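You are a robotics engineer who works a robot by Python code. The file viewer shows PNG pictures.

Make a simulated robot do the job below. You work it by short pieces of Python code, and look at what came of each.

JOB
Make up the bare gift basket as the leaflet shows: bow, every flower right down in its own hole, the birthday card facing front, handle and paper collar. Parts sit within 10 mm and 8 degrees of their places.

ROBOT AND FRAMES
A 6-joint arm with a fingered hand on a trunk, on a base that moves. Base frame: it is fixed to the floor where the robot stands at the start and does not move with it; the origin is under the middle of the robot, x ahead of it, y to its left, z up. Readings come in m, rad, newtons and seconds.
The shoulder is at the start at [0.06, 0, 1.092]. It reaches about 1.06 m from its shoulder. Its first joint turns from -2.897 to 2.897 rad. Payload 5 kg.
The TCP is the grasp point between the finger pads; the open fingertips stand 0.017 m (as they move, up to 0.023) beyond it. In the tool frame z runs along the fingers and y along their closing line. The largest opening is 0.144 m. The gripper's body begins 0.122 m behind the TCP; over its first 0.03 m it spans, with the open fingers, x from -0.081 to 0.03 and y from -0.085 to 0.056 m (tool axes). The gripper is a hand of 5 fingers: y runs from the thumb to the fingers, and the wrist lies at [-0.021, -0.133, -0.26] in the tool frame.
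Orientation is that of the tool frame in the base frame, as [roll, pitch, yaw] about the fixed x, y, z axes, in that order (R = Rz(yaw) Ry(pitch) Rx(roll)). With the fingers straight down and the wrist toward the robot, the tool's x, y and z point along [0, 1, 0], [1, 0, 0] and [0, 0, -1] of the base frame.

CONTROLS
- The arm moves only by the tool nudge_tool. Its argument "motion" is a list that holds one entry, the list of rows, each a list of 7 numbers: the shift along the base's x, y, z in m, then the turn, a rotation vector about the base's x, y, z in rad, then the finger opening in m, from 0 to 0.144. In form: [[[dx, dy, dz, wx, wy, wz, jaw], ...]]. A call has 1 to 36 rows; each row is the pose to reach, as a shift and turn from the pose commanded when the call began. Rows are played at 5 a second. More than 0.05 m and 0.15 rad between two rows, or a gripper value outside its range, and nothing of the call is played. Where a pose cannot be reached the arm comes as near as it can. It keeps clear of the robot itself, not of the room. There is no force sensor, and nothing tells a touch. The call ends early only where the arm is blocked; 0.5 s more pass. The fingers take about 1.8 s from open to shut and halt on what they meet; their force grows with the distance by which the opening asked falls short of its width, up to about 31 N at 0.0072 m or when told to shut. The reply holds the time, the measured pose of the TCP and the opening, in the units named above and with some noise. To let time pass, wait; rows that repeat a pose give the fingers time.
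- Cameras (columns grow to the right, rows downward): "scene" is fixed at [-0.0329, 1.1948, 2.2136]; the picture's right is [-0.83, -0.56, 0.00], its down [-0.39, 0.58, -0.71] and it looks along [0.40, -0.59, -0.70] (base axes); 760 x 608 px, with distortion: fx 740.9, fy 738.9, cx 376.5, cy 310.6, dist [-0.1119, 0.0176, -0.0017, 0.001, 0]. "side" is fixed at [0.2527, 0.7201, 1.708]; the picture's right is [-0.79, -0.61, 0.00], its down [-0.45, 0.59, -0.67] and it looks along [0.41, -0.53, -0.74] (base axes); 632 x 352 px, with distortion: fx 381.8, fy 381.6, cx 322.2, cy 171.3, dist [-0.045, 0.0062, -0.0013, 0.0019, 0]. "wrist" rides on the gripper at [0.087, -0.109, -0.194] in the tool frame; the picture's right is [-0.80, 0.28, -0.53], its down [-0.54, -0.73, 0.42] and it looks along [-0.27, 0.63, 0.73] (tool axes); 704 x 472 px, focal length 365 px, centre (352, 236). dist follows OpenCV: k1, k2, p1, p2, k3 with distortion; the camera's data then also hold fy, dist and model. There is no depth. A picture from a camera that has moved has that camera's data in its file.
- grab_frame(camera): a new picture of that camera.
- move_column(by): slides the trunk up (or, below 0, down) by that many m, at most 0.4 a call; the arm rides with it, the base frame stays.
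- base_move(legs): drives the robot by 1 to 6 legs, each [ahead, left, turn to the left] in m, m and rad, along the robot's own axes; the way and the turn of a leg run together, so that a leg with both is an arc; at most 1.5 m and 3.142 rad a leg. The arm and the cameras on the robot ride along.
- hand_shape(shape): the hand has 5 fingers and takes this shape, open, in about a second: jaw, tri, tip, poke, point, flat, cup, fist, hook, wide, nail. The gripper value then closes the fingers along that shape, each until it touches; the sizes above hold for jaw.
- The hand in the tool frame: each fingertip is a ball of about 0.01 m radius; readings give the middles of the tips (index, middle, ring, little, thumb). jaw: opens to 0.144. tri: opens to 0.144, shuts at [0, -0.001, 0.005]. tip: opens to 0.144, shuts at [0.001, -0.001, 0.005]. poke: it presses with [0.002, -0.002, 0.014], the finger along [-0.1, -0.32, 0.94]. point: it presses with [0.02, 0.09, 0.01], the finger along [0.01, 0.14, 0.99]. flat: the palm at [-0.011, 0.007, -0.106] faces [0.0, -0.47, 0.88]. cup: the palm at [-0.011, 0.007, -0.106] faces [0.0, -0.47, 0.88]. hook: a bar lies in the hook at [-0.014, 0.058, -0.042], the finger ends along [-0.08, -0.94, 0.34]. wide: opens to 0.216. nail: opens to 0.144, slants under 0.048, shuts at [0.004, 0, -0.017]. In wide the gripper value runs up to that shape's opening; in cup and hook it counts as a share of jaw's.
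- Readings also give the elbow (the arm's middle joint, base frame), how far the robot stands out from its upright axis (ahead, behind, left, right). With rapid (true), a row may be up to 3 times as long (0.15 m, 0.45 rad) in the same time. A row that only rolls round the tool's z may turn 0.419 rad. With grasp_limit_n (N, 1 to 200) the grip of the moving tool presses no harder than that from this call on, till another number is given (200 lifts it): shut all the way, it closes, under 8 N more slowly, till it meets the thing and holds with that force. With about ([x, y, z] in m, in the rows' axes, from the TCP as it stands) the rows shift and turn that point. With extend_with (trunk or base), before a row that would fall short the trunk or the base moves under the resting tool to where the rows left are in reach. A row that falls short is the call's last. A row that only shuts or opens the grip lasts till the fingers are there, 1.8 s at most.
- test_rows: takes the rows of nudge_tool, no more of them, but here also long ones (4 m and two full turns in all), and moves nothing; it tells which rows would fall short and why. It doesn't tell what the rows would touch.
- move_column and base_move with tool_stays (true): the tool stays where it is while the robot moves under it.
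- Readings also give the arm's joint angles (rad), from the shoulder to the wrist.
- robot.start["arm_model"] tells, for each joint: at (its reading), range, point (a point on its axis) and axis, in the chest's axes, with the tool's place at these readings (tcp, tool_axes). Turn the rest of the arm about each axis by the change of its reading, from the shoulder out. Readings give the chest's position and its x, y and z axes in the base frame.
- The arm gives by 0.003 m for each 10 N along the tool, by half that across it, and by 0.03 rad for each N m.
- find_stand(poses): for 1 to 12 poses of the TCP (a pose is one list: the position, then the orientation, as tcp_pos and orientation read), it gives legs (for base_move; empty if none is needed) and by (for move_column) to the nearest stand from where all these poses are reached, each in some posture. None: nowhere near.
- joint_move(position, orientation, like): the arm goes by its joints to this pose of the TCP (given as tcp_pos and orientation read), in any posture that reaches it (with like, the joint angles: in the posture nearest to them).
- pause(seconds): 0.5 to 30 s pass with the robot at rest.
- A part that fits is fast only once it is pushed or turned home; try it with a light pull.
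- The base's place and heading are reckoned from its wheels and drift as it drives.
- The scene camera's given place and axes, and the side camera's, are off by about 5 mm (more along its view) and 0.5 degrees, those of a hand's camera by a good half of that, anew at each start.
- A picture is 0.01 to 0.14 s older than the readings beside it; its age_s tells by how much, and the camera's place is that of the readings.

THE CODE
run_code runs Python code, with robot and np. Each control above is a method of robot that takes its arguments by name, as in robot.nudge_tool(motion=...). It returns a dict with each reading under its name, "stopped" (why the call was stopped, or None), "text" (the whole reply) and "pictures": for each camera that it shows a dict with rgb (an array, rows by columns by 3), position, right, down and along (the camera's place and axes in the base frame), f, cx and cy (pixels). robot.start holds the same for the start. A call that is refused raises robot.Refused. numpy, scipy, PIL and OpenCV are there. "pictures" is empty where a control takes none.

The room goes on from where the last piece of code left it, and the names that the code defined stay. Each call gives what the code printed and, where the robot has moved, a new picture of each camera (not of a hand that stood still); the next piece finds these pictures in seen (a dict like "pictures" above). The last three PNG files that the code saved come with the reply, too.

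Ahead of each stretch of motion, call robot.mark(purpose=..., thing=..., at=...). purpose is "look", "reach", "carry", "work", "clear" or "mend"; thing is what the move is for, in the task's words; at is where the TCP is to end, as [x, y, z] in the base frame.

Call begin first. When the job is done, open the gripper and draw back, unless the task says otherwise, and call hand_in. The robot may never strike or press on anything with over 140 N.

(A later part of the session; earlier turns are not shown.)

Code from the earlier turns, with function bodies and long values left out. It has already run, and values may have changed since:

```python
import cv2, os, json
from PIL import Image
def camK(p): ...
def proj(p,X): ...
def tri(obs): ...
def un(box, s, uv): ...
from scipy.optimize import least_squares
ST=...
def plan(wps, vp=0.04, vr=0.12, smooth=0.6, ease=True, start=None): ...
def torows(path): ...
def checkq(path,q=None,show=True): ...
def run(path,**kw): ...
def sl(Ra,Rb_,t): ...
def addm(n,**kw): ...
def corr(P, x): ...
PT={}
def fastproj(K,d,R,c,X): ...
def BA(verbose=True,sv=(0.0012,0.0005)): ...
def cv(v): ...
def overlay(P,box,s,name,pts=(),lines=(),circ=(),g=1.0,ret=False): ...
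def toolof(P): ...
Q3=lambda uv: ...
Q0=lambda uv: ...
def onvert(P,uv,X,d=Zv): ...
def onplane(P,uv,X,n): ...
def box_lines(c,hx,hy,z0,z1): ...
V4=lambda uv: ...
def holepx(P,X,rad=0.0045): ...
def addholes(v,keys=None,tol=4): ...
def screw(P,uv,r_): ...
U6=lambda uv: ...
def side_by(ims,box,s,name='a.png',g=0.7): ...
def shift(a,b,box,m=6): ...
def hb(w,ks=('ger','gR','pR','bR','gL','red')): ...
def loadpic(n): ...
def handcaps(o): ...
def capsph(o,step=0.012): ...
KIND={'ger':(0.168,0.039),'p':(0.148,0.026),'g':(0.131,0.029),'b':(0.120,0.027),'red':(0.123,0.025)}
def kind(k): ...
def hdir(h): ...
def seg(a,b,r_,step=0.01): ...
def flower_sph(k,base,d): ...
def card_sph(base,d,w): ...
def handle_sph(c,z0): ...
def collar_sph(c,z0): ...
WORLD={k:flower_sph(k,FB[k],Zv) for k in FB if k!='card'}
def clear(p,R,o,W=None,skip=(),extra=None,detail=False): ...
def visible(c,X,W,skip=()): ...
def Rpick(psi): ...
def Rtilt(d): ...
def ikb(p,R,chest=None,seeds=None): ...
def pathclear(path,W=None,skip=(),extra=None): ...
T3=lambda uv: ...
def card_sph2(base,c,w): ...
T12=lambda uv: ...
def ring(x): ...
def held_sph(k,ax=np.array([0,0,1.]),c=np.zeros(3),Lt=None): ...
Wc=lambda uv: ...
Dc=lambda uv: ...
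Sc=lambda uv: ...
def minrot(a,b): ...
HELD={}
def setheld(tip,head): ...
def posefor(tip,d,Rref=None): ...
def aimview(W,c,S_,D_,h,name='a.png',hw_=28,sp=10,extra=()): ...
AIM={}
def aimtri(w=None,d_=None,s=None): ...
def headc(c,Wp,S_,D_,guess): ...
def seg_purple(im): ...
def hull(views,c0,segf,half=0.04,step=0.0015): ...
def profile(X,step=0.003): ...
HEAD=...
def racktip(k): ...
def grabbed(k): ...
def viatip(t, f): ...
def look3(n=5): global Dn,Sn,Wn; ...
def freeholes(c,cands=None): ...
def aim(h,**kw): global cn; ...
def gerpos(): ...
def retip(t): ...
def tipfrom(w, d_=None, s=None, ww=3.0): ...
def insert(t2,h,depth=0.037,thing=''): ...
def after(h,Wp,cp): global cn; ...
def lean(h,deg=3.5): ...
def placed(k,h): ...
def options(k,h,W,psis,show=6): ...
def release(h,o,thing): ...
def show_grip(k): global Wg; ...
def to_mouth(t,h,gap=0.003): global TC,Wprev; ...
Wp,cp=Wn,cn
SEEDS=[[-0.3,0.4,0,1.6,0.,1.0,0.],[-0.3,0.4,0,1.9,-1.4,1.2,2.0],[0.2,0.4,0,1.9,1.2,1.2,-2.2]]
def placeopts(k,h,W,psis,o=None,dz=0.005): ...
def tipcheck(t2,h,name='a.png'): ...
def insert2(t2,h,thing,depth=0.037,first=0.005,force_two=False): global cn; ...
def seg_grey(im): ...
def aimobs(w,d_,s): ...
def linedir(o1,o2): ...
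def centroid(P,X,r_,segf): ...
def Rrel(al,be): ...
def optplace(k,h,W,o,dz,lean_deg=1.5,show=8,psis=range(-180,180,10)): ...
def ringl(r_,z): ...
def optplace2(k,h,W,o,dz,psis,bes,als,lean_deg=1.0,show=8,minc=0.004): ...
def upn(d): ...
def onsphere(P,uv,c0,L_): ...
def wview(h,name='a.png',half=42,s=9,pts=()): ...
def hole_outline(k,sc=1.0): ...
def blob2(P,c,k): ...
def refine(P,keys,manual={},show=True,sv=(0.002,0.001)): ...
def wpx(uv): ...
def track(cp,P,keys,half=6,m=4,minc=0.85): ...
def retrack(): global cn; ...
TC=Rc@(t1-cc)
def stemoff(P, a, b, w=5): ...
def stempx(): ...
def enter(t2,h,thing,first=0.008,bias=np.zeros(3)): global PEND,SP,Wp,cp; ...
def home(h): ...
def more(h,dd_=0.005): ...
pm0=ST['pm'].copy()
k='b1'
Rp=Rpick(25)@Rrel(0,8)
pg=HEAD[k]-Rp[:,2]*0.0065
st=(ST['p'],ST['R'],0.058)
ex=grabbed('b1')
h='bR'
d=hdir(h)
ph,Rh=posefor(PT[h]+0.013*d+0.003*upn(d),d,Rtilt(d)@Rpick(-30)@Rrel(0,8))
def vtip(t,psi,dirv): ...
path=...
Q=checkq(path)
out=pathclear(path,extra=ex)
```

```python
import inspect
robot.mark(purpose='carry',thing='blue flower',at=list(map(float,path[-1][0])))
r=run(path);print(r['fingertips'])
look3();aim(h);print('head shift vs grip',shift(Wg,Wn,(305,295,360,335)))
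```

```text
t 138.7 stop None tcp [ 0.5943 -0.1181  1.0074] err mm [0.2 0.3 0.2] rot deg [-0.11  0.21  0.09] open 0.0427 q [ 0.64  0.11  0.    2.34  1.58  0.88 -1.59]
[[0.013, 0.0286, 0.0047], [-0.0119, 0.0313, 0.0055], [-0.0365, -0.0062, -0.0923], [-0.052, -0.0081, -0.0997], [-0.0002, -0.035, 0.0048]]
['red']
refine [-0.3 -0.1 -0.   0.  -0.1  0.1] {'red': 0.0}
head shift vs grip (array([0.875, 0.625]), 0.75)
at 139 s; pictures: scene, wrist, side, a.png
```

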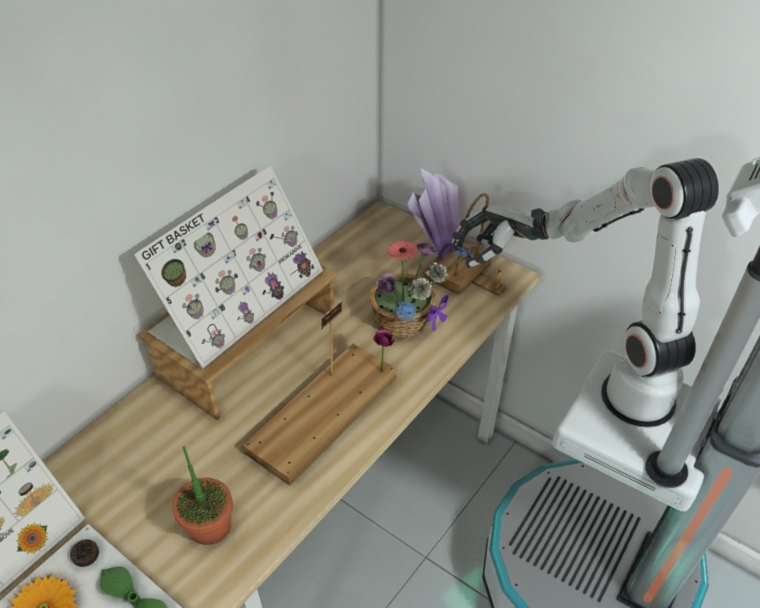

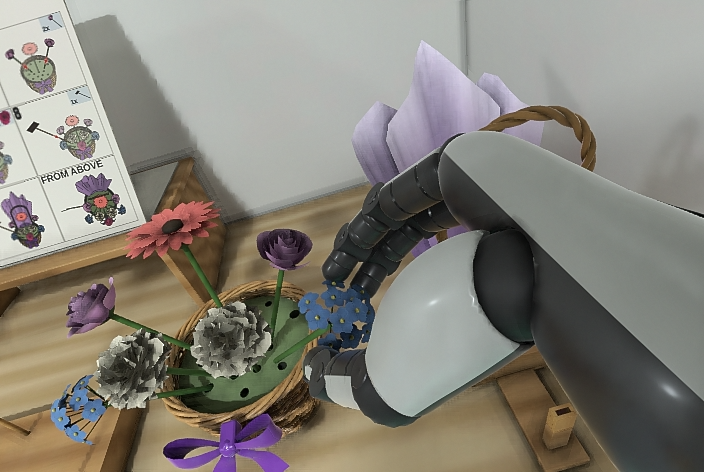

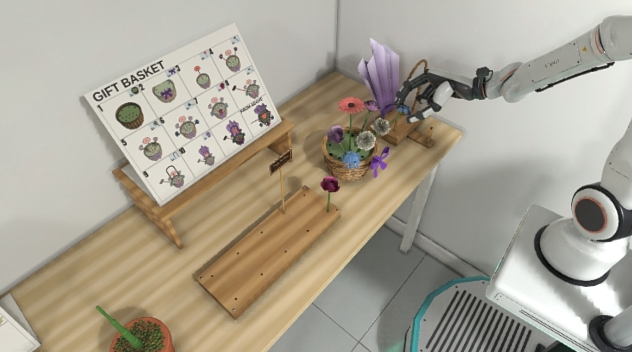

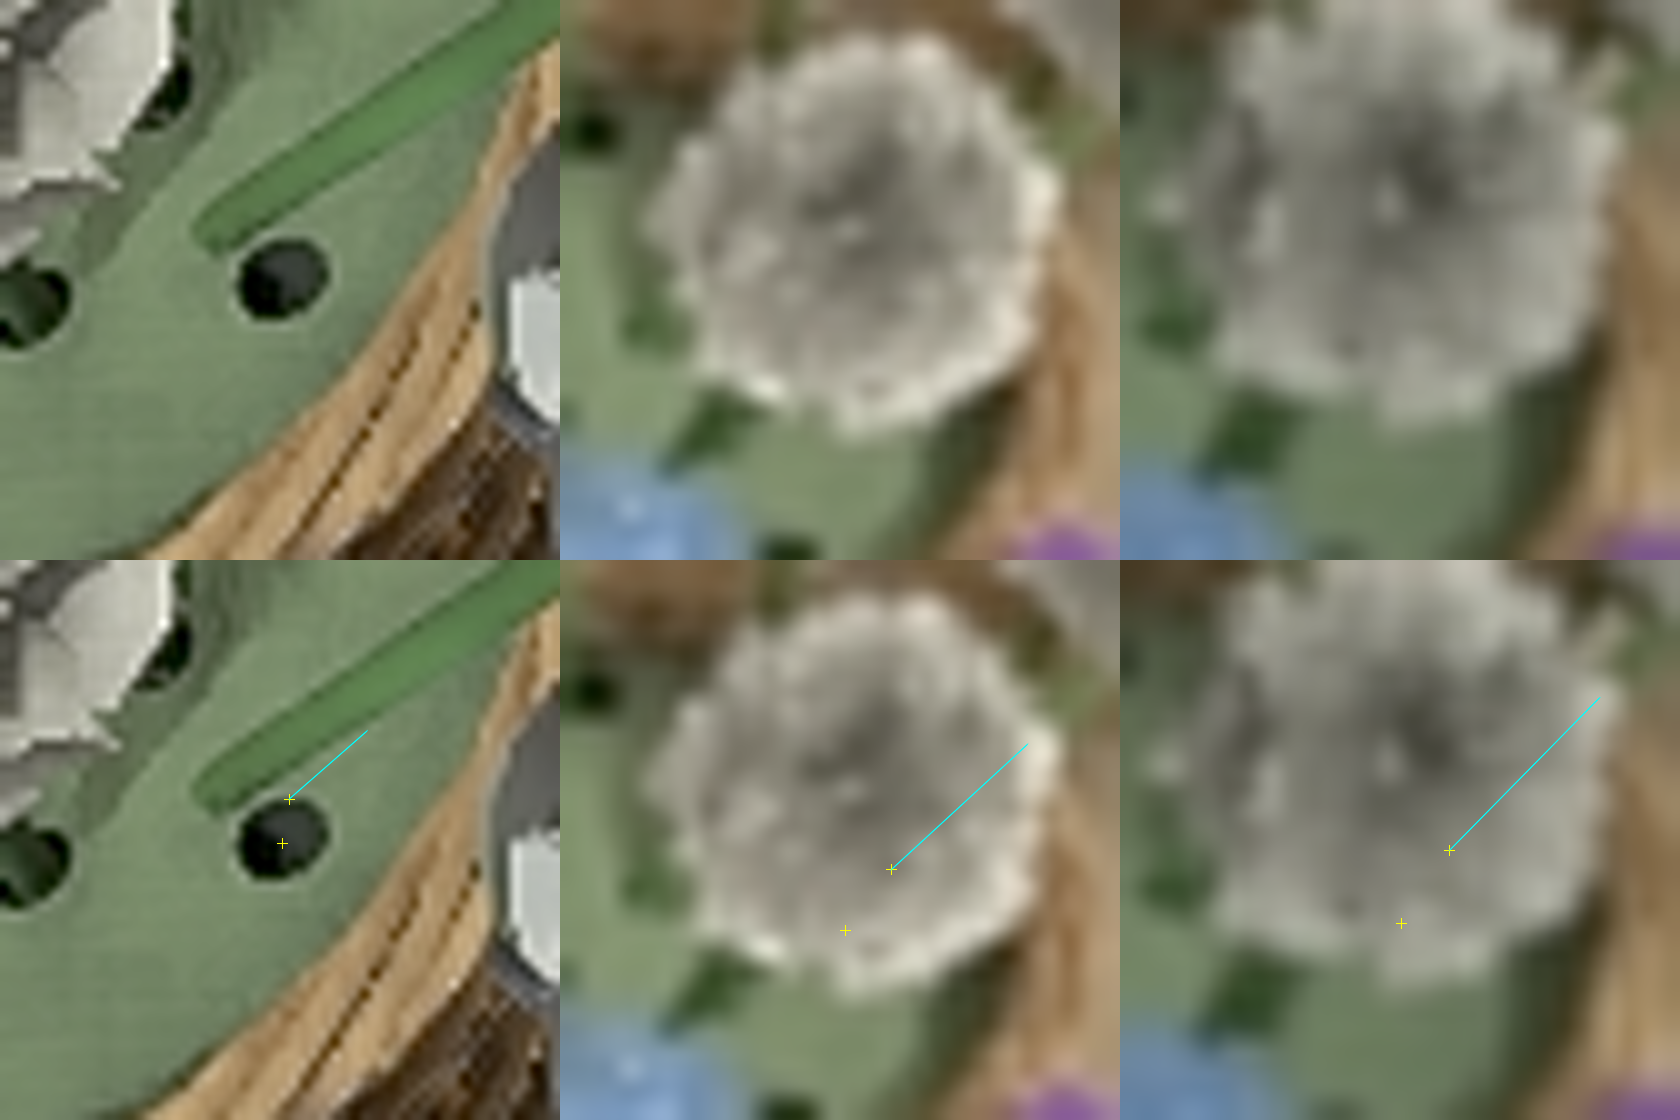

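```python
cn=refine(Wn,['red','bR','hR','cR','rsFR','rsBR'])
AIM['W']=(AIM['W'][0],AIM['W'][1],cn)
t=tipfrom((213,232))
hd=ST['p']+ST['R']@HELD['head'];print(hd,np.linalg.norm(hd-t),'height over hole',(t-PT[h])@d,t[2])
ims=[]
for P in (cn,cv('D'),cv('S')):
    pass
def pan(P,cen,half,s,**kw):
    u=np.round(proj(P,cen)[0]).astype(int);return overlay(P,(u[0]-half,u[1]-half,u[0]+half,u[1]+half),s,'',ret=True,**kw)
mid=(t+hd)/2
Pd=cv(Dn);Ps=cv(Sn)
a=[pan(cn,mid,56,5,g=0.7),pan(Pd,mid,28,10,g=0.7),pan(Ps,mid,28,10,g=0.7)]
b=[pan(P,mid,hf,s,g=0.7,pts=[hd,t,PT[h]],lines=[np.array([t,hd])]) for P,hf,s in((cn,56,5),(Pd,28,10),(Ps,28,10))]
Image.fromarray(np.vstack([np.hstack(a),np.hstack(b)])).save('a.png')
```

```text
refine [ 0.4 -1.  -1.   0.3 -0.3 -0.7] {'red': 0.3, 'bR': 0.3, 'hR': 0.2, 'cR': 0.7, 'rsBR': 1.9}
tip [ 0.6617 -0.0343  0.8917] vs expected mm [0.2 5.9 3.9] res [0. 0. 0.] wrist px [274.85 360.75]
[ 0.597  -0.1144  1.003 ] 0.15159960934543576 height over hole 0.013000000000000135 0.8916531780307454
at 139 s; pictures: a.png
```

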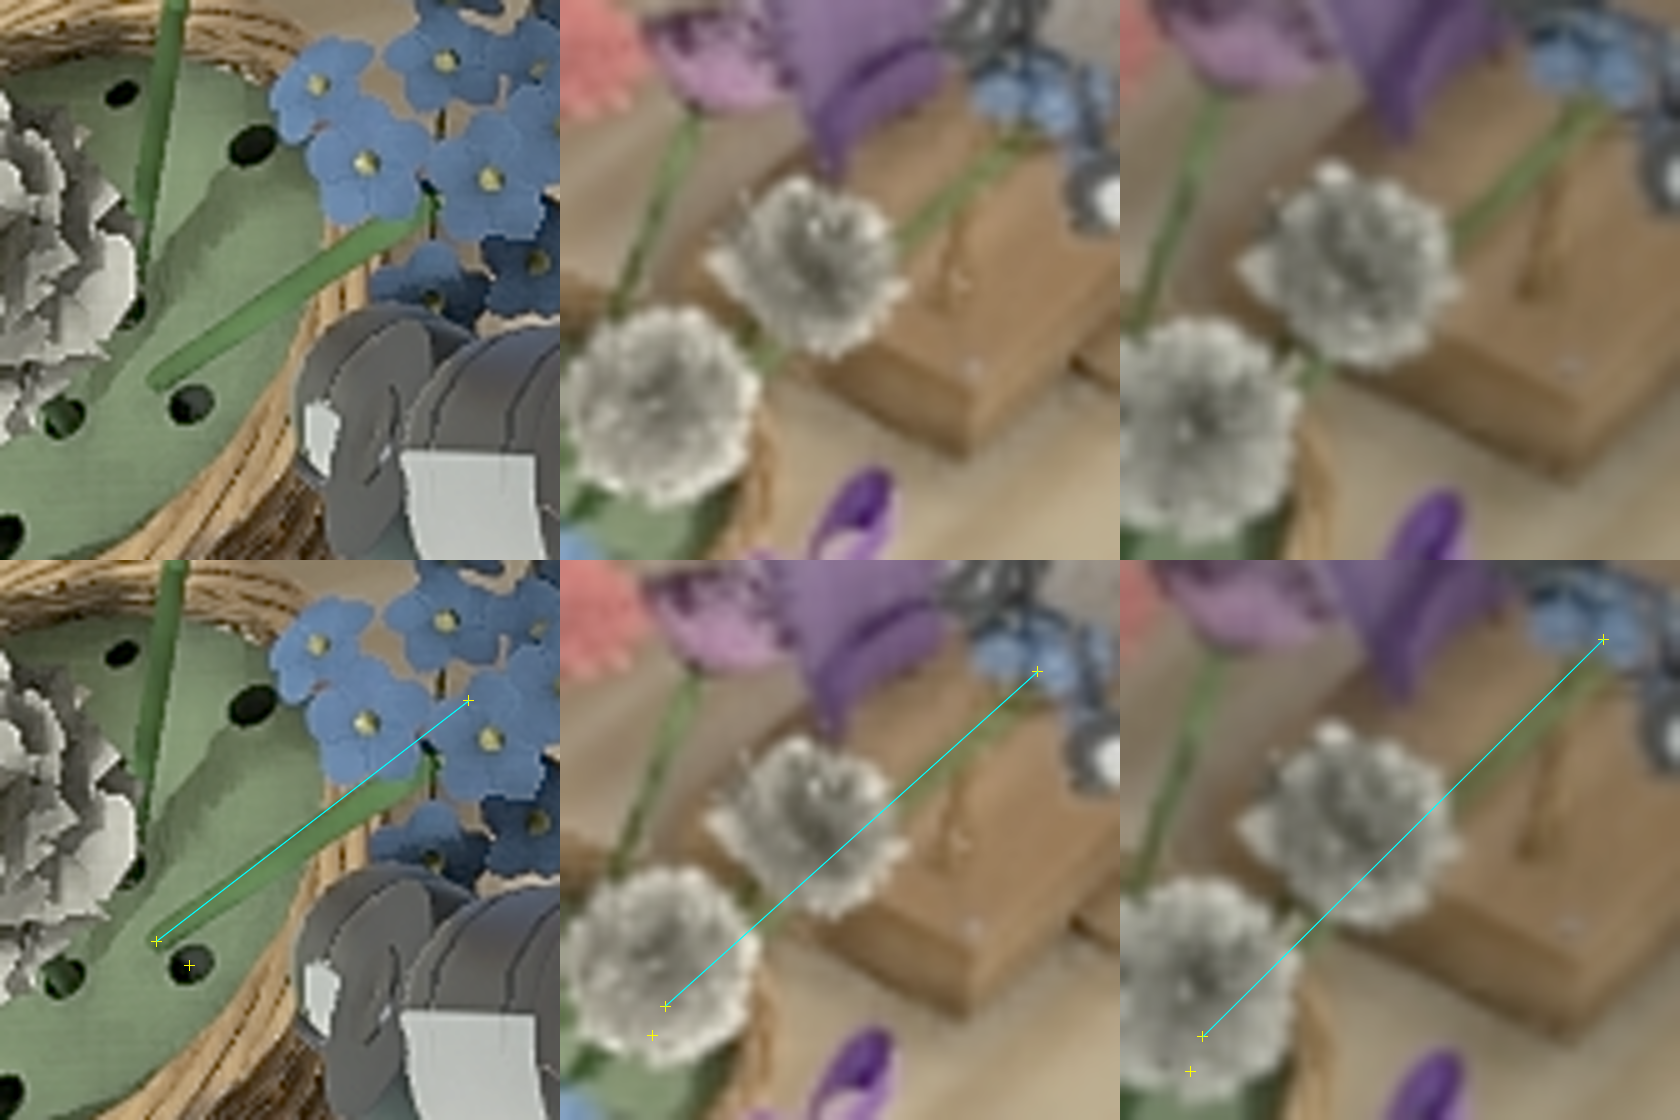

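```python
def stemfit(P,A,B,fr,w=6,col='g'):
    # refine stem centre across the line A-B (3D guess) at fractions fr
    out=[];im=P['rgb'].astype(np.float32)
    g=im[...,1]-0.5*(im[...,0]+im[...,2]) if col=='g' else col(im)
    a,b=proj(P,A)[0],proj(P,B)[0];e=(b-a)/np.linalg.norm(b-a);n=np.array([-e[1],e[0]])
    for f in fr:
        u=proj(P,A+f*(B-A))[0];s=np.arange(-w,w+1e-6,0.1)
        pr=np.mean([cv2.remap(g,(u[0]+k*e[0]+s*n[0]).astype(np.float32)[None],(u[1]+k*e[1]+s*n[1]).astype(np.float32)[None],cv2.INTER_CUBIC)[0] for k in(-1,0,1)],0)
        m=pr-(pr.max()+np.median(np.r_[pr[:8],pr[-8:]]))/2;m=np.clip(m,0,None);out.append(u+n*(s@m/m.sum()))
    return np.array(out)
def pu(P,cen,half,s,uv):
    u=np.round(proj(P,cen)[0]).astype(int);return np.array(un((u[0]-half,u[1]-half,u[0]+half,u[1]+half),s,uv))
ow=[pu(cn,mid,56,5,x) for x in[(158,383),(280,305),(390,234)]]
od=[pu(Pd,mid,28,10,(x-560,y)) for x,y in[(765,360),(915,233),(1000,155)]]
os_=[pu(Ps,mid,28,10,(x-1120,y)) for x,y in[(1312,376),(1470,230),(1580,118)]]
od2=stemfit(Pd,t,hd,[0.7,0.76,0.82],4);os2=stemfit(Ps,t,hd,[0.68,0.75,0.82],4);print(od,od2,os_,os2)
def fitline(obs,t0,h0,tipobs=None,L=None):
    ax0=(h0-t0)/np.linalg.norm(h0-t0)
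    def f(x):
        A,B=x[:3],x[3:];r=[]
        for P,us,sg in obs:
            a,b=proj(P,A)[0],proj(P,B)[0];e=(b-a)/np.linalg.norm(b-a);n=np.array([-e[1],e[0]])
            r+=[(u-a)@n/sg for u in us]
        if tipobs:r+=list((proj(tipobs[0],A)[0]-tipobs[1])/0.25)
        r+=[(B-h0)@ax0/0.002,(np.linalg.norm(B-A)-(L or np.linalg.norm(h0-t0)))/0.001]
        return np.array(r)
    r=least_squares(f,np.r_[t0,h0],x_scale=0.001);C=np.linalg.inv(r.jac.T@r.jac);print('res',np.round(r.fun,1),'sd mm',np.round(np.sqrt(np.diag(C))*1000,1));return r.x[:3],r.x[3:]
t1,h1=fitline([(cn,ow[1:],0.3),(Pd,[od[0],*od2],0.4),(Ps,[os_[0],*os2],0.4)],t,hd,(cn,np.array([274.85,360.75])),0.1514)
print(t1,h1,(t1-t)*1000,(h1-hd)*1000);ax=(h1-t1)/np.linalg.norm(h1-t1);print(ax,d,np.degrees(np.arccos(ax@d)),(t1-PT[h])@d)
```

```text
[array([376.05, 135.55]), array([391.05, 122.85]), array([399.55, 115.05])] [[392.1591 121.621 ]
 [394.5109 119.6316]
 [396.8554 117.6028]] [array([432.75, 283.15]), array([448.55, 268.55]), array([459.55, 257.35])] [[449.4593 267.073 ]
 [452.3914 264.3543]
 [455.3115 261.6017]]
res [ 0.7 -0.4 -0.1 -0.2 -0.2 -0.2  0.5  0.1  0.2  0.2  0.2  0.3  0.1 -0. ] sd mm [1.4 0.6 1.8 1.2 2.1 1.4]
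[ 0.6613 -0.0345  0.892 ] [ 0.5951 -0.1186  0.999 ] [-0.3658 -0.1498  0.3442] [-1.9005 -4.2662 -3.9937]
[-0.4372 -0.556   0.7069] [-0.4256 -0.4896  0.761 ] 4.954559877487292 0.01349099735391324
at 139 s; pictures: none, as the robot has not moved
```

```python
setheld(t1,h1)
pe,Re=posefor(PT[h]-0.047*d,d);print(clear(pe,Re,0.043),clear(pe,Re,0.058),clear(pe+0.03*d,Re,0.058))
robot.mark(purpose='carry',thing='blue flower',at=list(map(float,posefor(PT[h]+0.004*d,d)[0])))
t2=to_mouth(t1,h,0.004)
cn=refine(Wn,['red','hR','cR','rsFR']);K,dd,R,c=camK(cn);t2=c+R.T@TC;print(t2,PT[h],(t2-PT[h])@d)
tipcheck(t2,h)
```

```text
in hand: tip [-0.0188  0.0019  0.1564] head [-0.0061  0.0002  0.0056] len 0.1514
(0.008, 'index', 'in_pR') (0.005, 'index', 'in_pR') (0.011, 'index', 'in_pR')
in hand: tip [-0.0188  0.0019  0.1564] head [-0.0061  0.0002  0.0056] len 0.1514
t 139.8 stop None tcp [ 0.5978 -0.1121  1.0023] err mm [-0.8 -1.4 -0. ] rot deg [-0.05 -0.12  0.16] open 0.0426 q [ 0.58  0.08  0.    2.36  1.68  0.75 -1.6 ]
['hR']
refine [-0.2  0.7 -0.2 -0.4 -0.1 -0. ] {'hR': 0.0}
tip now vs expected mm [1.4 0.1 0.5] head shift (array([0., 0.]), 0.97)
refine [ 0.4 -0.4 -2.  -0.8 -0.2  0.5] {'red': 0.3, 'hR': 0.1, 'cR': 0.6}
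[ 0.6657 -0.0373  0.8792] [ 0.6655 -0.0356  0.8759] 0.0032384245842948726
at 140 s; pictures: scene, wrist, side, b.png, a.png
```

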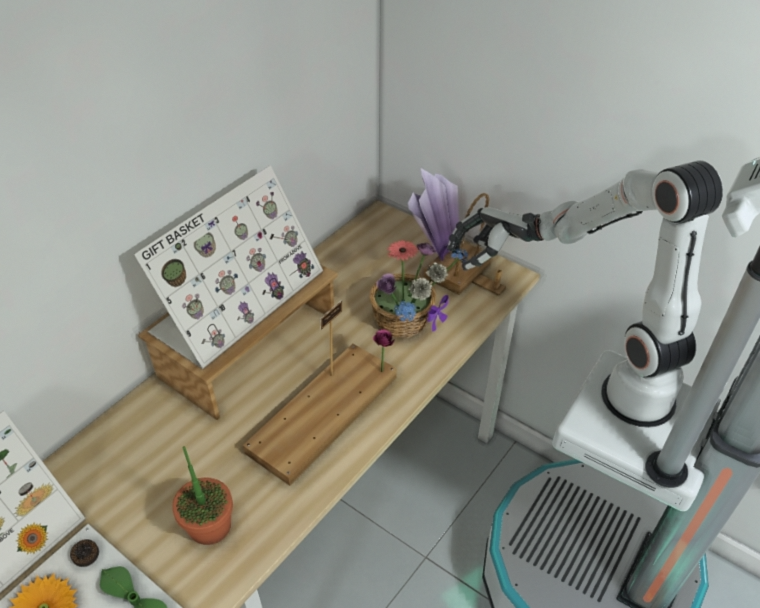

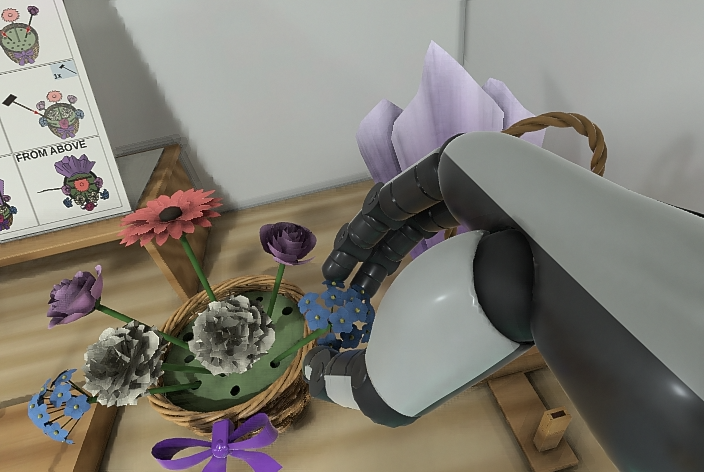

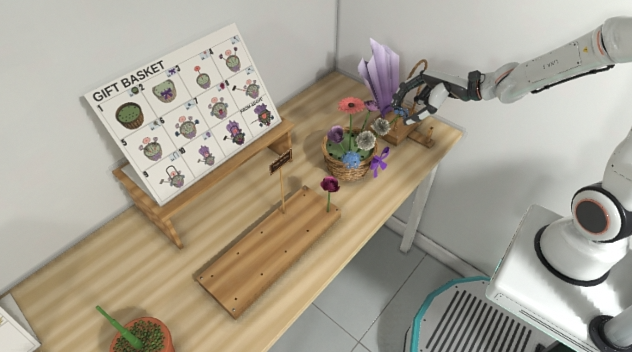

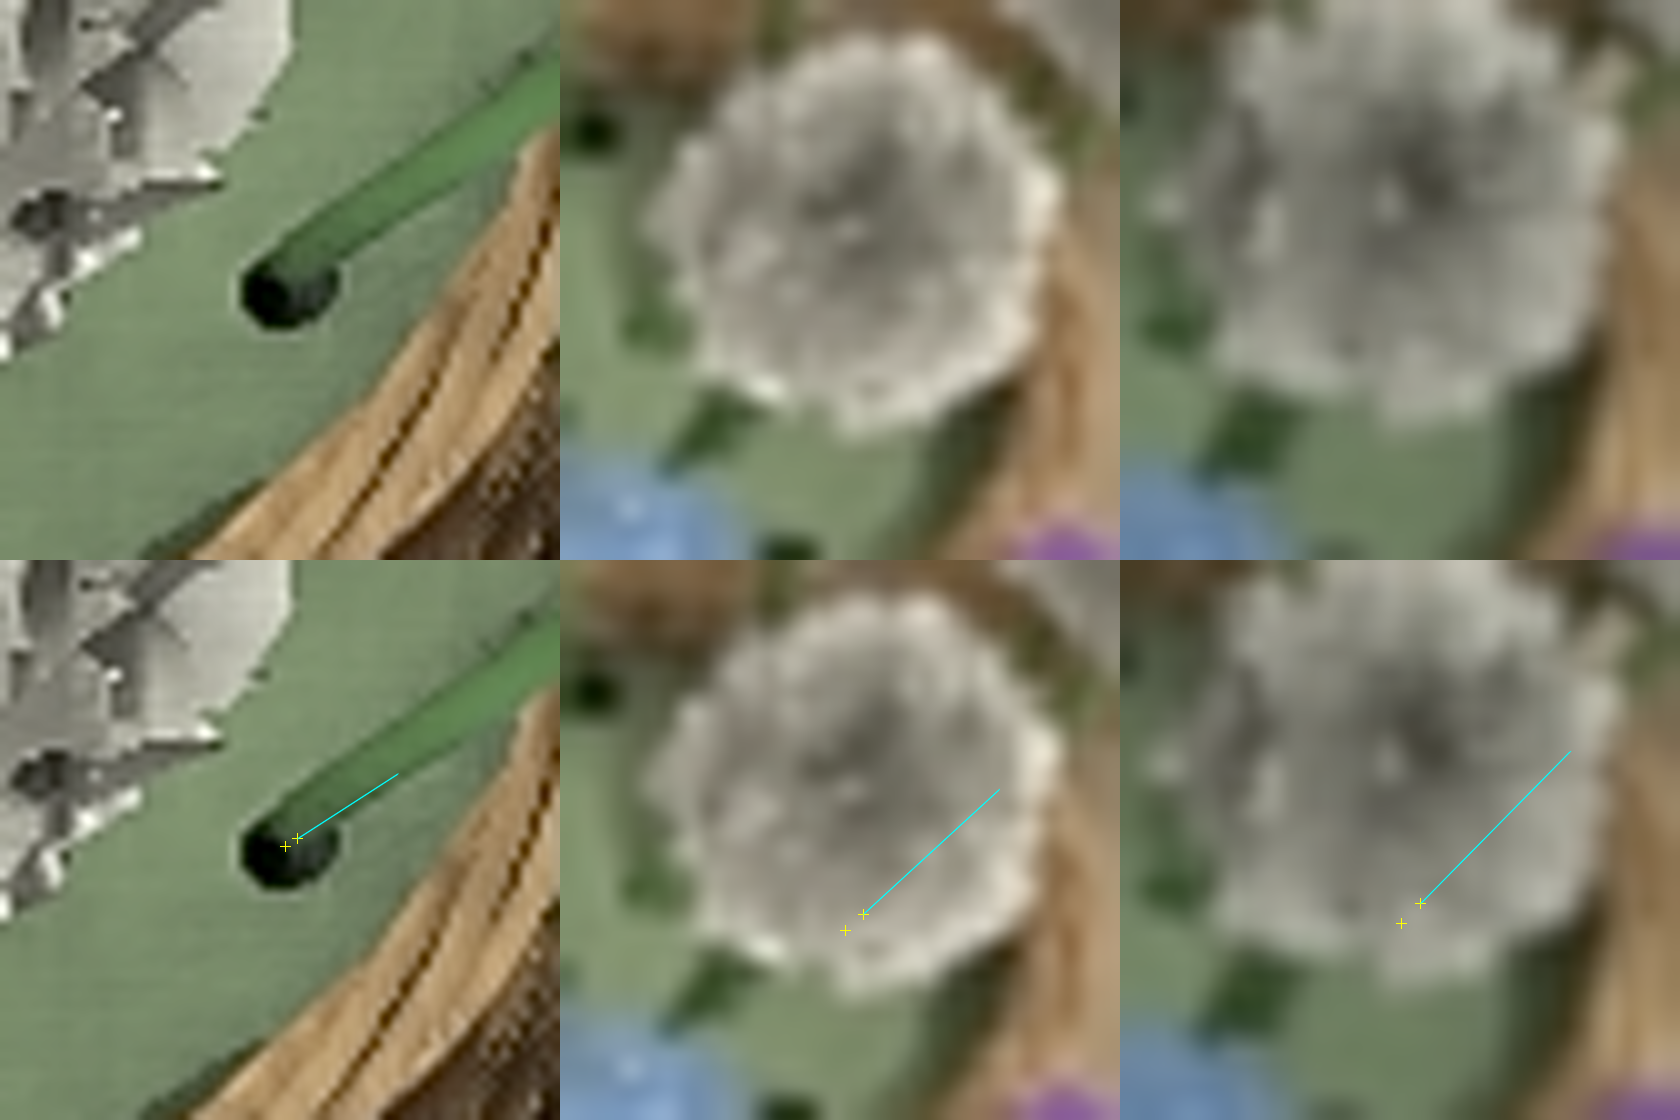

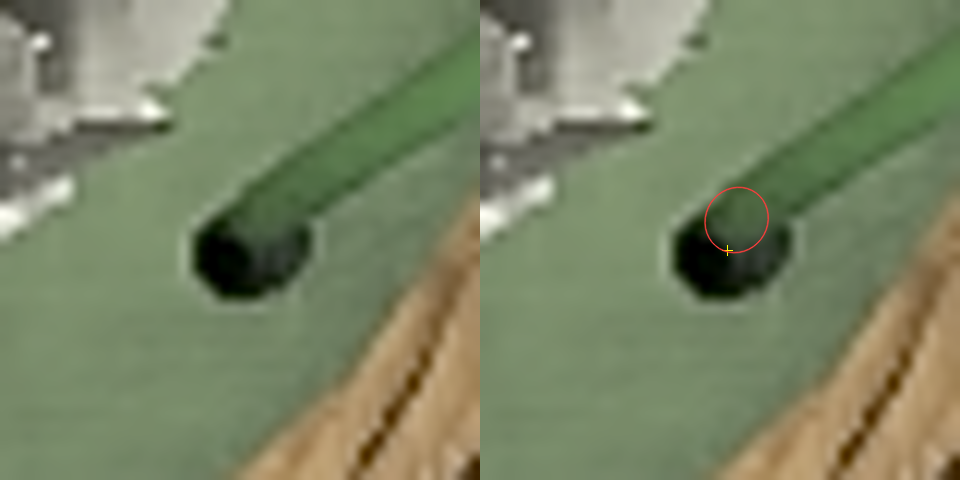

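```python
TRK=['red','hR','cR','rsFR']
ok,t3=enter(t2,h,'blue flower',first=0.008,bias=np.array([0,-0.0003,0]));PEND=PEND-0.0115*d;print(ok)
tipcheck(t3,h)
```

```text
lateral mm [-1.5 -0.1 -0.9] height 0.0031
t 141.5 stop None tcp [ 0.6008 -0.1053  0.9935] err mm [-1.   0.1  0.5] rot deg [-0.05 -0.12  0.16] open 0.0421 q [ 0.56  0.1   0.    2.36  1.73  0.75 -1.66]
refine [-1.5  0.8 18.9 -1.9 -0.6  0.8] {'red': 1.8, 'hR': 0.1, 'rsFR': 0.2}
depth 0.0092 offset [ 0.  -1.5 -0.9] head shift (array([-0.125,  0.   ]), 0.91) stem [-0.3 -0.5 -0.9] [-1.  -1.1 -1.2]
True
at 141 s; pictures: scene, wrist, side, a.png
```

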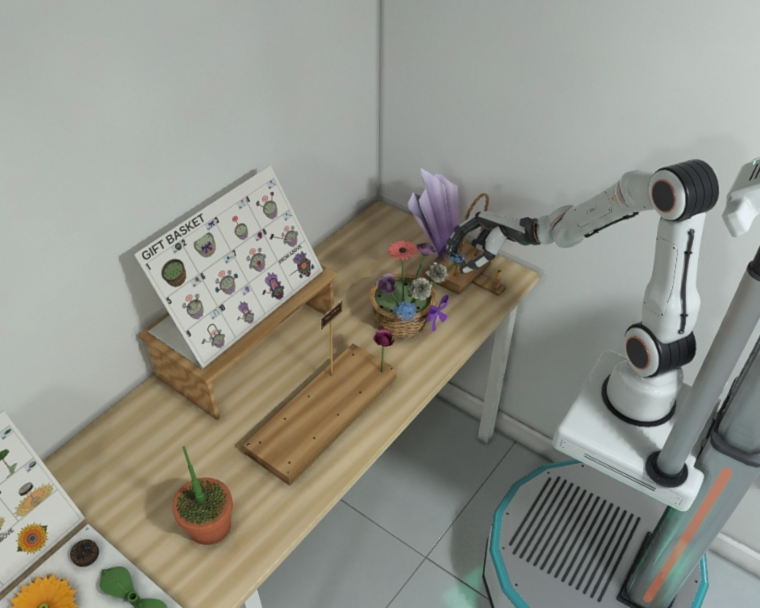

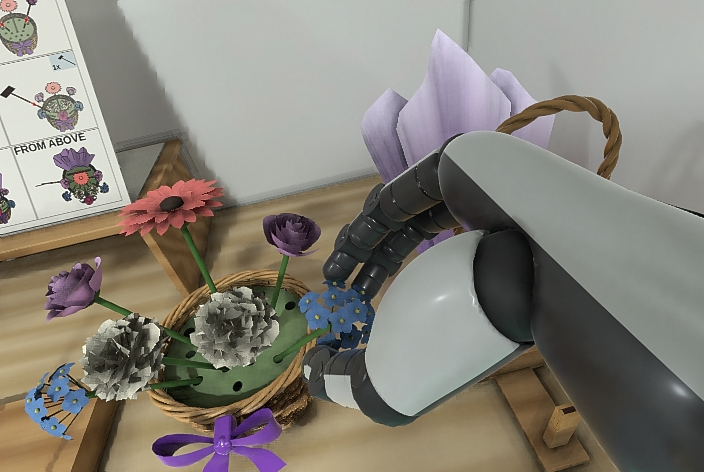

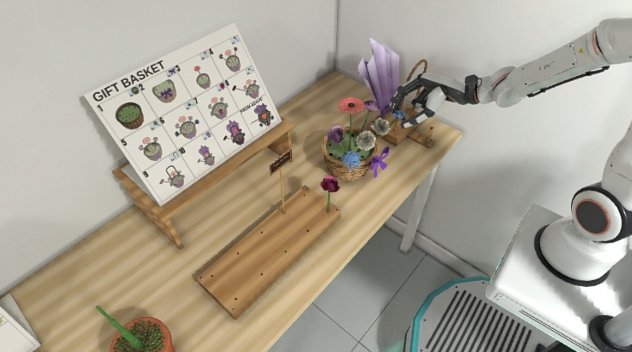

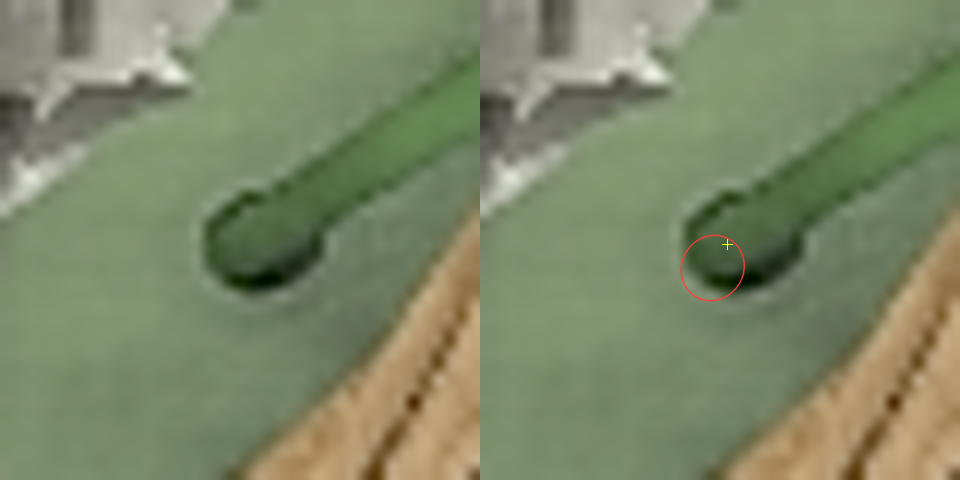

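```python
Wq=Wn;p_before=ST['pm'].copy()
r=run(plan([(PEND,ST['R'],None,0.008)],smooth=0.4));look3(4)
print('went',-(ST['pm']-p_before)@d,'lag along axis mm',(ST['pm']-ST['p'])@d*1000,'head shift',shift(Wq,Wn,(305,295,360,335)),r['fingertips'])
side_by([Wq,Wn],(235,265,385,395),5)
```

```text
t 143.1 stop None tcp [ 0.6194 -0.0877  0.9637] err mm [ 0.4 -2.1  1.6] rot deg [ 0.   -0.28 -0.08] open 0.0432 q [ 0.49  0.18  0.    2.36  1.91  0.75 -1.81]
went 0.0392115915052172 lag along axis mm 2.0793135724550096 head shift (array([ 1.25, -0.5 ]), 0.77) [[0.012, 0.0295, 0.0063], [-0.0126, 0.0312, 0.0059], [-0.0365, -0.0062, -0.0923], [-0.052, -0.0081, -0.0997], [0.0005, -0.0342, 0.0048]]
at 143 s; pictures: scene, wrist, side, a.png
```

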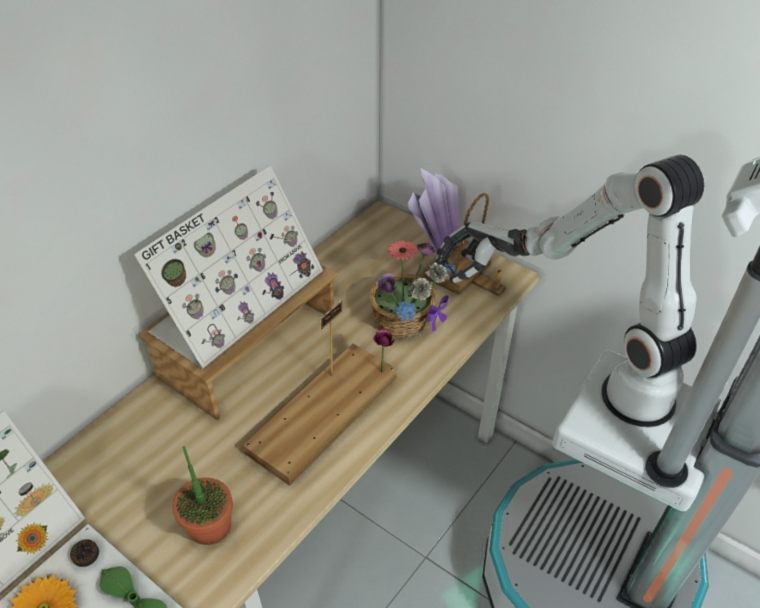

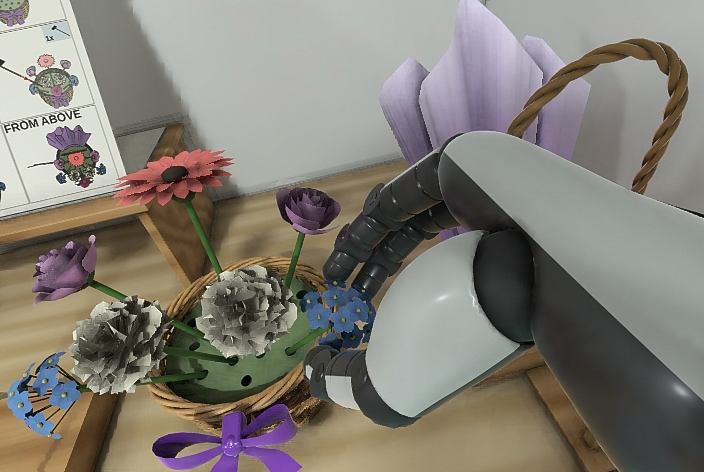

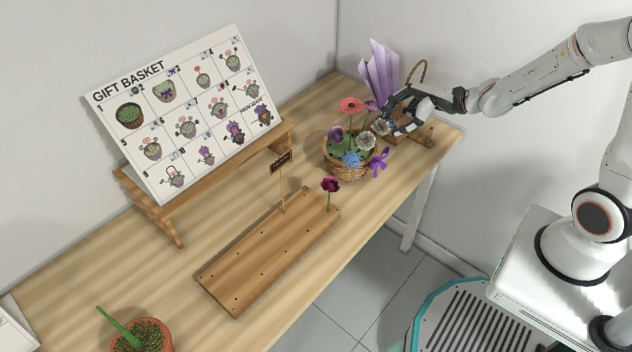

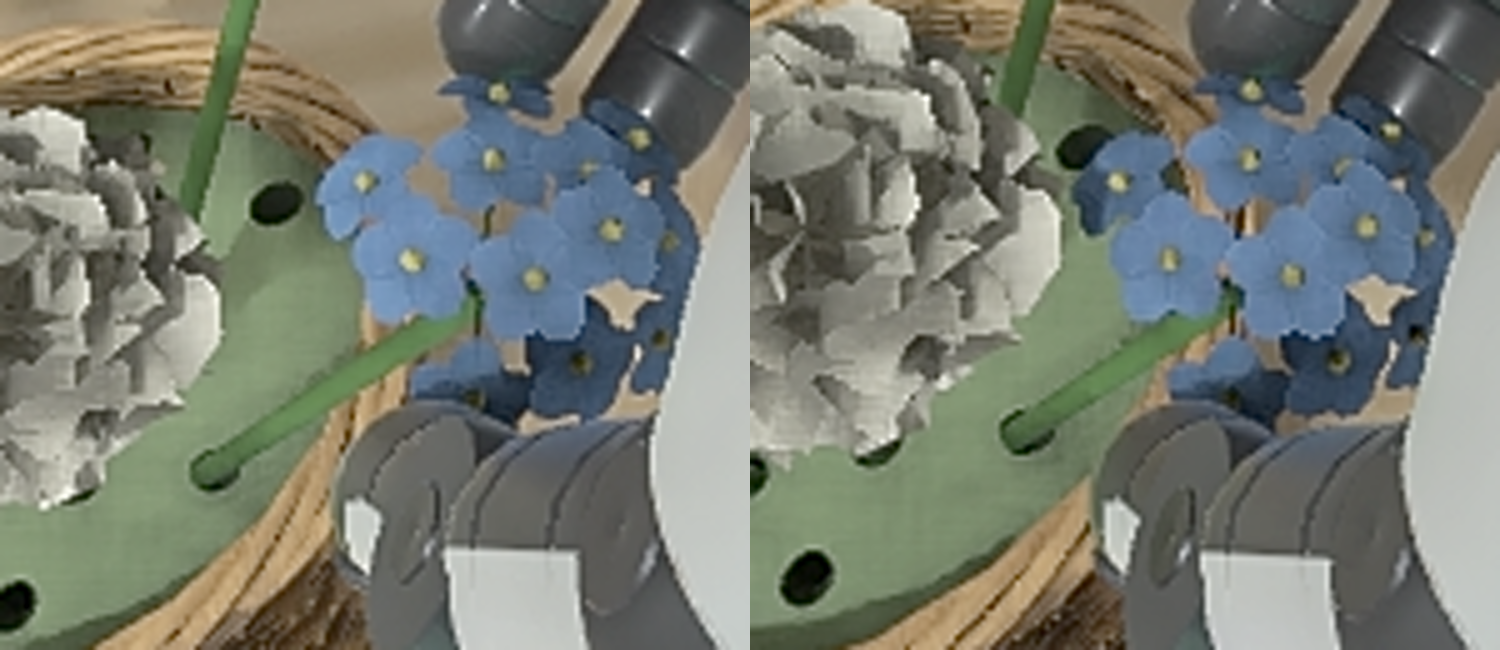

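```python
placed('b1','bR');r=release('bR',0.058,'blue flower');look3(5)
cn=refine(Wn,['red','hR'])
cs=[(np.array(WORLD['in_'+k][-1][:3]),WORLD['in_'+k][-1][3]) for k in['ger','pL','pR','gL','gR','bL','bR']]
overlay(cn,(0,120,400,472),3,'a.png',circ=cs,g=0.8)
a=[pan(P,PT['ger']+[-0.02,0,0.06],hf,s,g=0.8,circ=cs) for P,hf,s in((cv(Dn),50,7),(cv(Sn),58,6))]
Image.fromarray(np.hstack([a[0][:696],a[1]])).save('b.png')
```

```text
t 144.6 stop None tcp [ 0.6196 -0.087   0.9623] err mm [ 0.6 -1.4  0.2] rot deg [-0.03 -0.08  0.14] open 0.0587 q [ 0.49  0.19  0.    2.36  1.91  0.74 -1.81]
refine [ 0.7  0.4  0.5 -0.   0.6  1.4] {'red': 0.2, 'hR': 0.2}
at 145 s; pictures: scene, wrist, side, a.png, b.png
```

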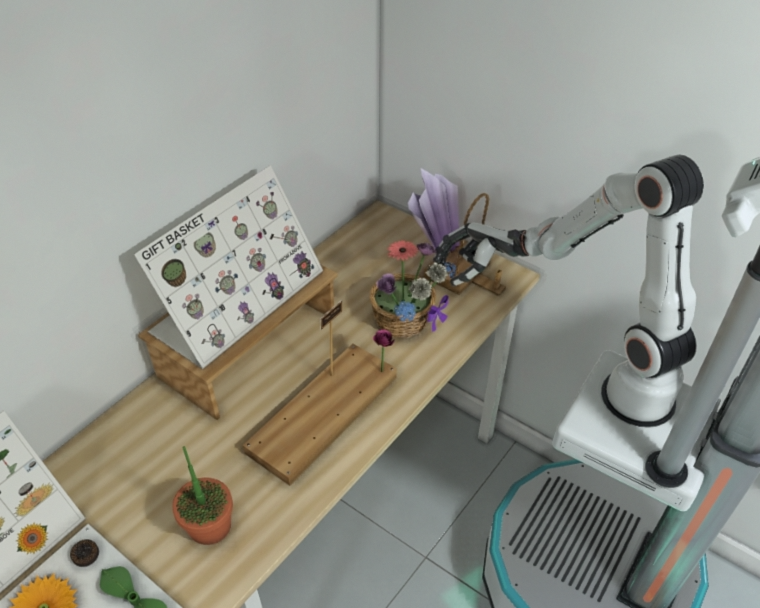

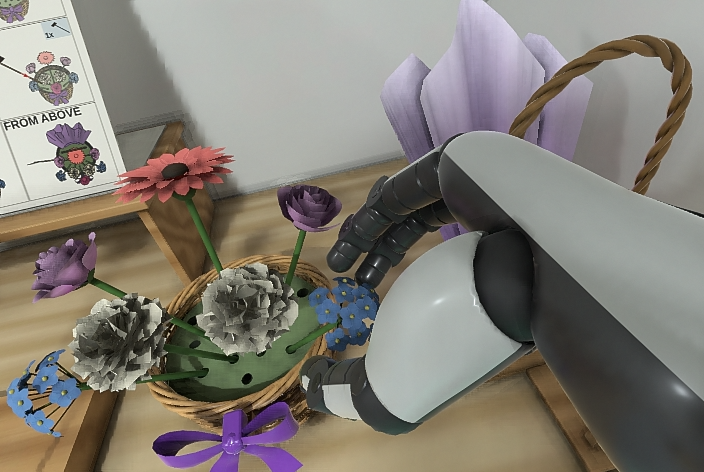

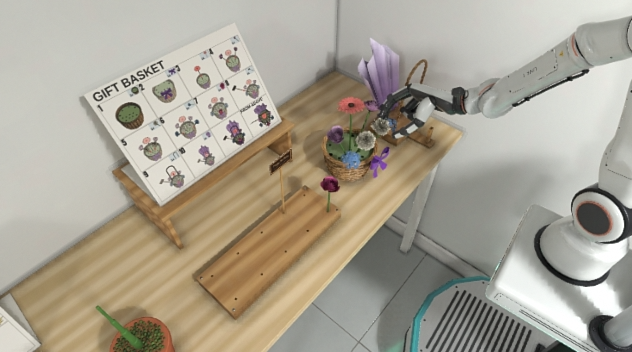

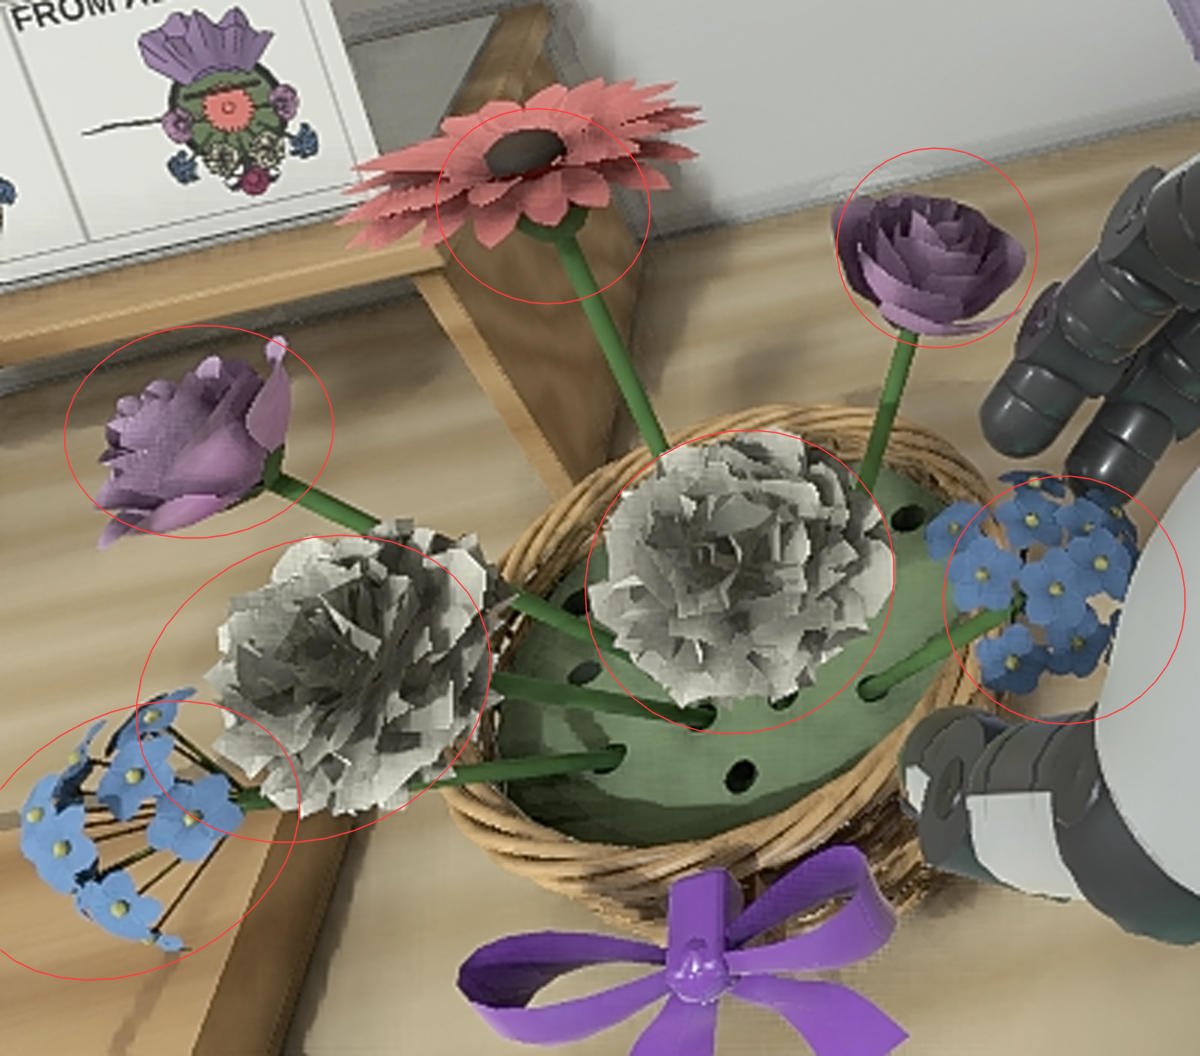

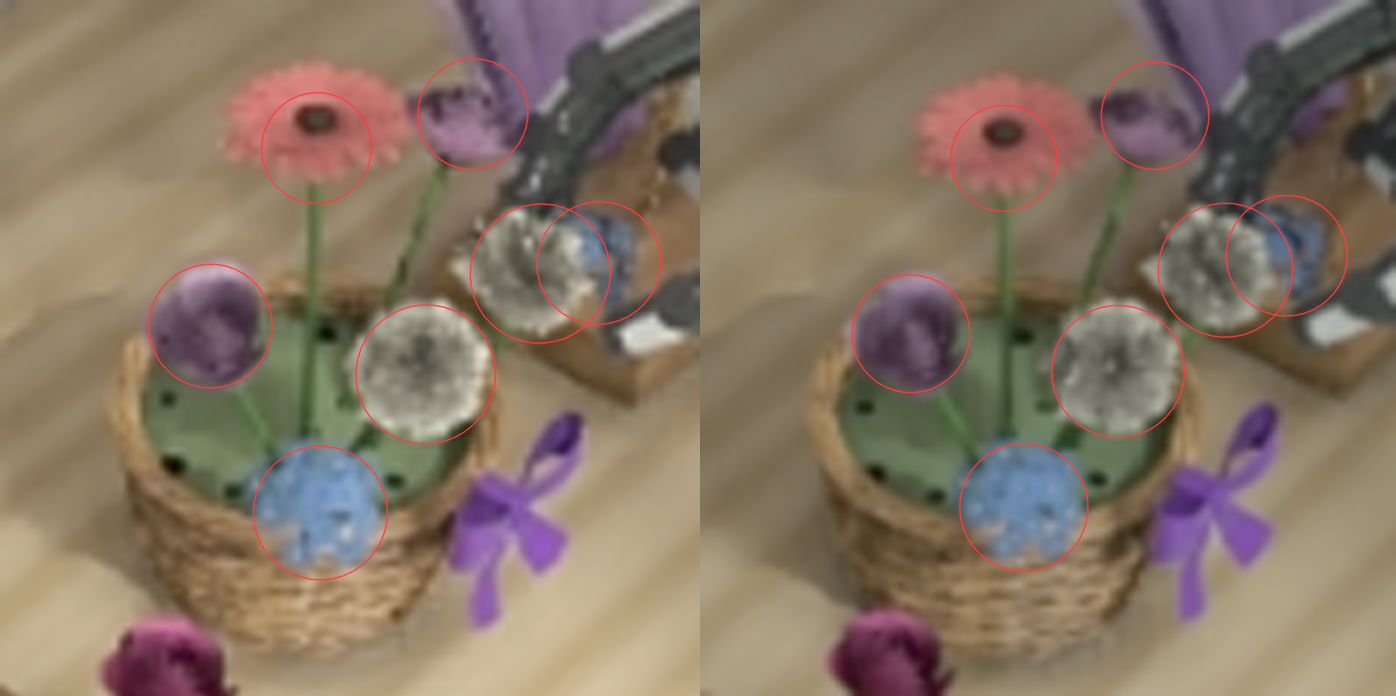

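```python
Pd=cv(Dn);Ps=cv(Sn);cen=PT['ger']+[-0.02,0,0.06]
for k,w,dd_,s in(('gL',(358,668),(420,370),(1115,367)),('gR',(742,565),(528,268),(1213,268))):
    X=tri([(cn,un((0,120,400,472),3,w)),(Pd,pu(Pd,cen,50,7,dd_)),(Ps,pu(Ps,cen,58,6,(s[0]-700,s[1])))])
    X=X[0] if isinstance(X,tuple) else X
    v=X-PT[k];print(k,X,np.linalg.norm(v),np.degrees(np.arccos(v@hdir(k)/np.linalg.norm(v))),WORLD['in_'+k][-1])
    WORLD['in_'+k]=seg(PT[k],X,0.003)+[[*X,0.026]]
print(SEEDS)
import time;t0=time.time()
optplace2('red','red',WORLD,0.052,-0.005,range(-180,180,10),[-10,0,10,20],[-10,0,10],lean_deg=2,show=25,minc=0.004);print(time.time()-t0)
```

```text
gL [0.6233 0.0409 0.9854] 0.12340262204194224 2.112143259083121 [np.float64(0.6195326655992388), np.float64(0.04443266440870941), np.float64(0.9879470146652548), 0.027]
gR [ 0.6203 -0.033   0.9872] 0.1251448521848018 1.8165525843959793 [np.float64(0.6153415632387097), np.float64(-0.033697595839002205), np.float64(0.9878978553399237), 0.028]
[[-0.3, 0.4, 0, 1.6, 0.0, 1.0, 0.0], [-0.3, 0.4, 0, 1.9, -1.4, 1.2, 2.0], [0.2, 0.4, 0, 1.9, 1.2, 1.2, -2.2]]
 psi -100 be 10 al 0 (0.005, 'middle', 'bow') 0.00 [ 2.4  2.  -1.1  0.8] (0.005, 'in_gL') [291. 367.]
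 psi -100 be 10 al -10 (0.007, 'index', 'in_gR') 0.00 [ 2.3  2.2 -1.4  0.8] (0.003, 'in_gL') [281. 394.]
 psi 100 be 10 al -10 (0.005, 'thumb', 'in_gR') 0.00 [ 2.  -1.8 -1.3  0.6] (0.003, 'bow') [282. 395.]
 psi 90 be 10 al -10 (0.005, 'middle', 'in_gL') 0.00 [ 2.1 -1.7 -1.3  0.6] (-0.002, 'bow') [282. 395.]
 psi 100 be 0 al -10 (0.006, 'thumb', 'in_gR') 0.00 [ 2.1 -1.7 -1.2  0.3] (-0.004, 'bow') [257. 383.]
 psi 100 be 0 al 0 (0.007, 'thumb', 'in_gR') 0.00 [ 2.2 -1.7 -1.   0.3] (-0.005, 'bow') [268. 356.]
 psi -100 be 0 al 0 (0.006, 'middle', 'bow') 0.00 [ 2.3 -1.5  1.1  3. ] (-0.006, 'in_gL') [267. 355.]
 psi -100 be 0 al -10 (0.008, 'thumb', 'in_gL') 0.00 [ 2.2 -1.5  1.3  2.9] (-0.008, 'in_gL') [255. 382.]
 psi 90 be 0 al 0 (0.004, 'middle', 'in_gL') 0.00 [ 2.3 -1.6 -1.   0.3] (-0.009, 'bow') [268. 356.]
 psi 100 be -10 al -10 (0.007, 'thumb', 'in_gR') 0.00 [ 2.2 -1.5 -1.2  0. ] (-0.012, 'bow') [232. 370.]
 psi 100 be -10 al 0 (0.005, 'index', 'bow') 0.00 [ 2.3 -1.5 -1.  -0.1] (-0.012, 'bow') [245. 343.]
 psi -100 be -10 al 0 (0.008, 'thumb', 'in_gL') 0.00 [ 2.2 -1.3  1.1  2.7] (-0.017, 'in_gL') [244. 342.]
 psi -100 be -10 al -10 (0.007, 'thumb', 'in_gL') 0.00 [ 2.1 -1.4  1.4  2.6] (-0.019, 'in_gL') [231. 369.]
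7.281702756881714
at 145 s; pictures: none, as the robot has not moved
```

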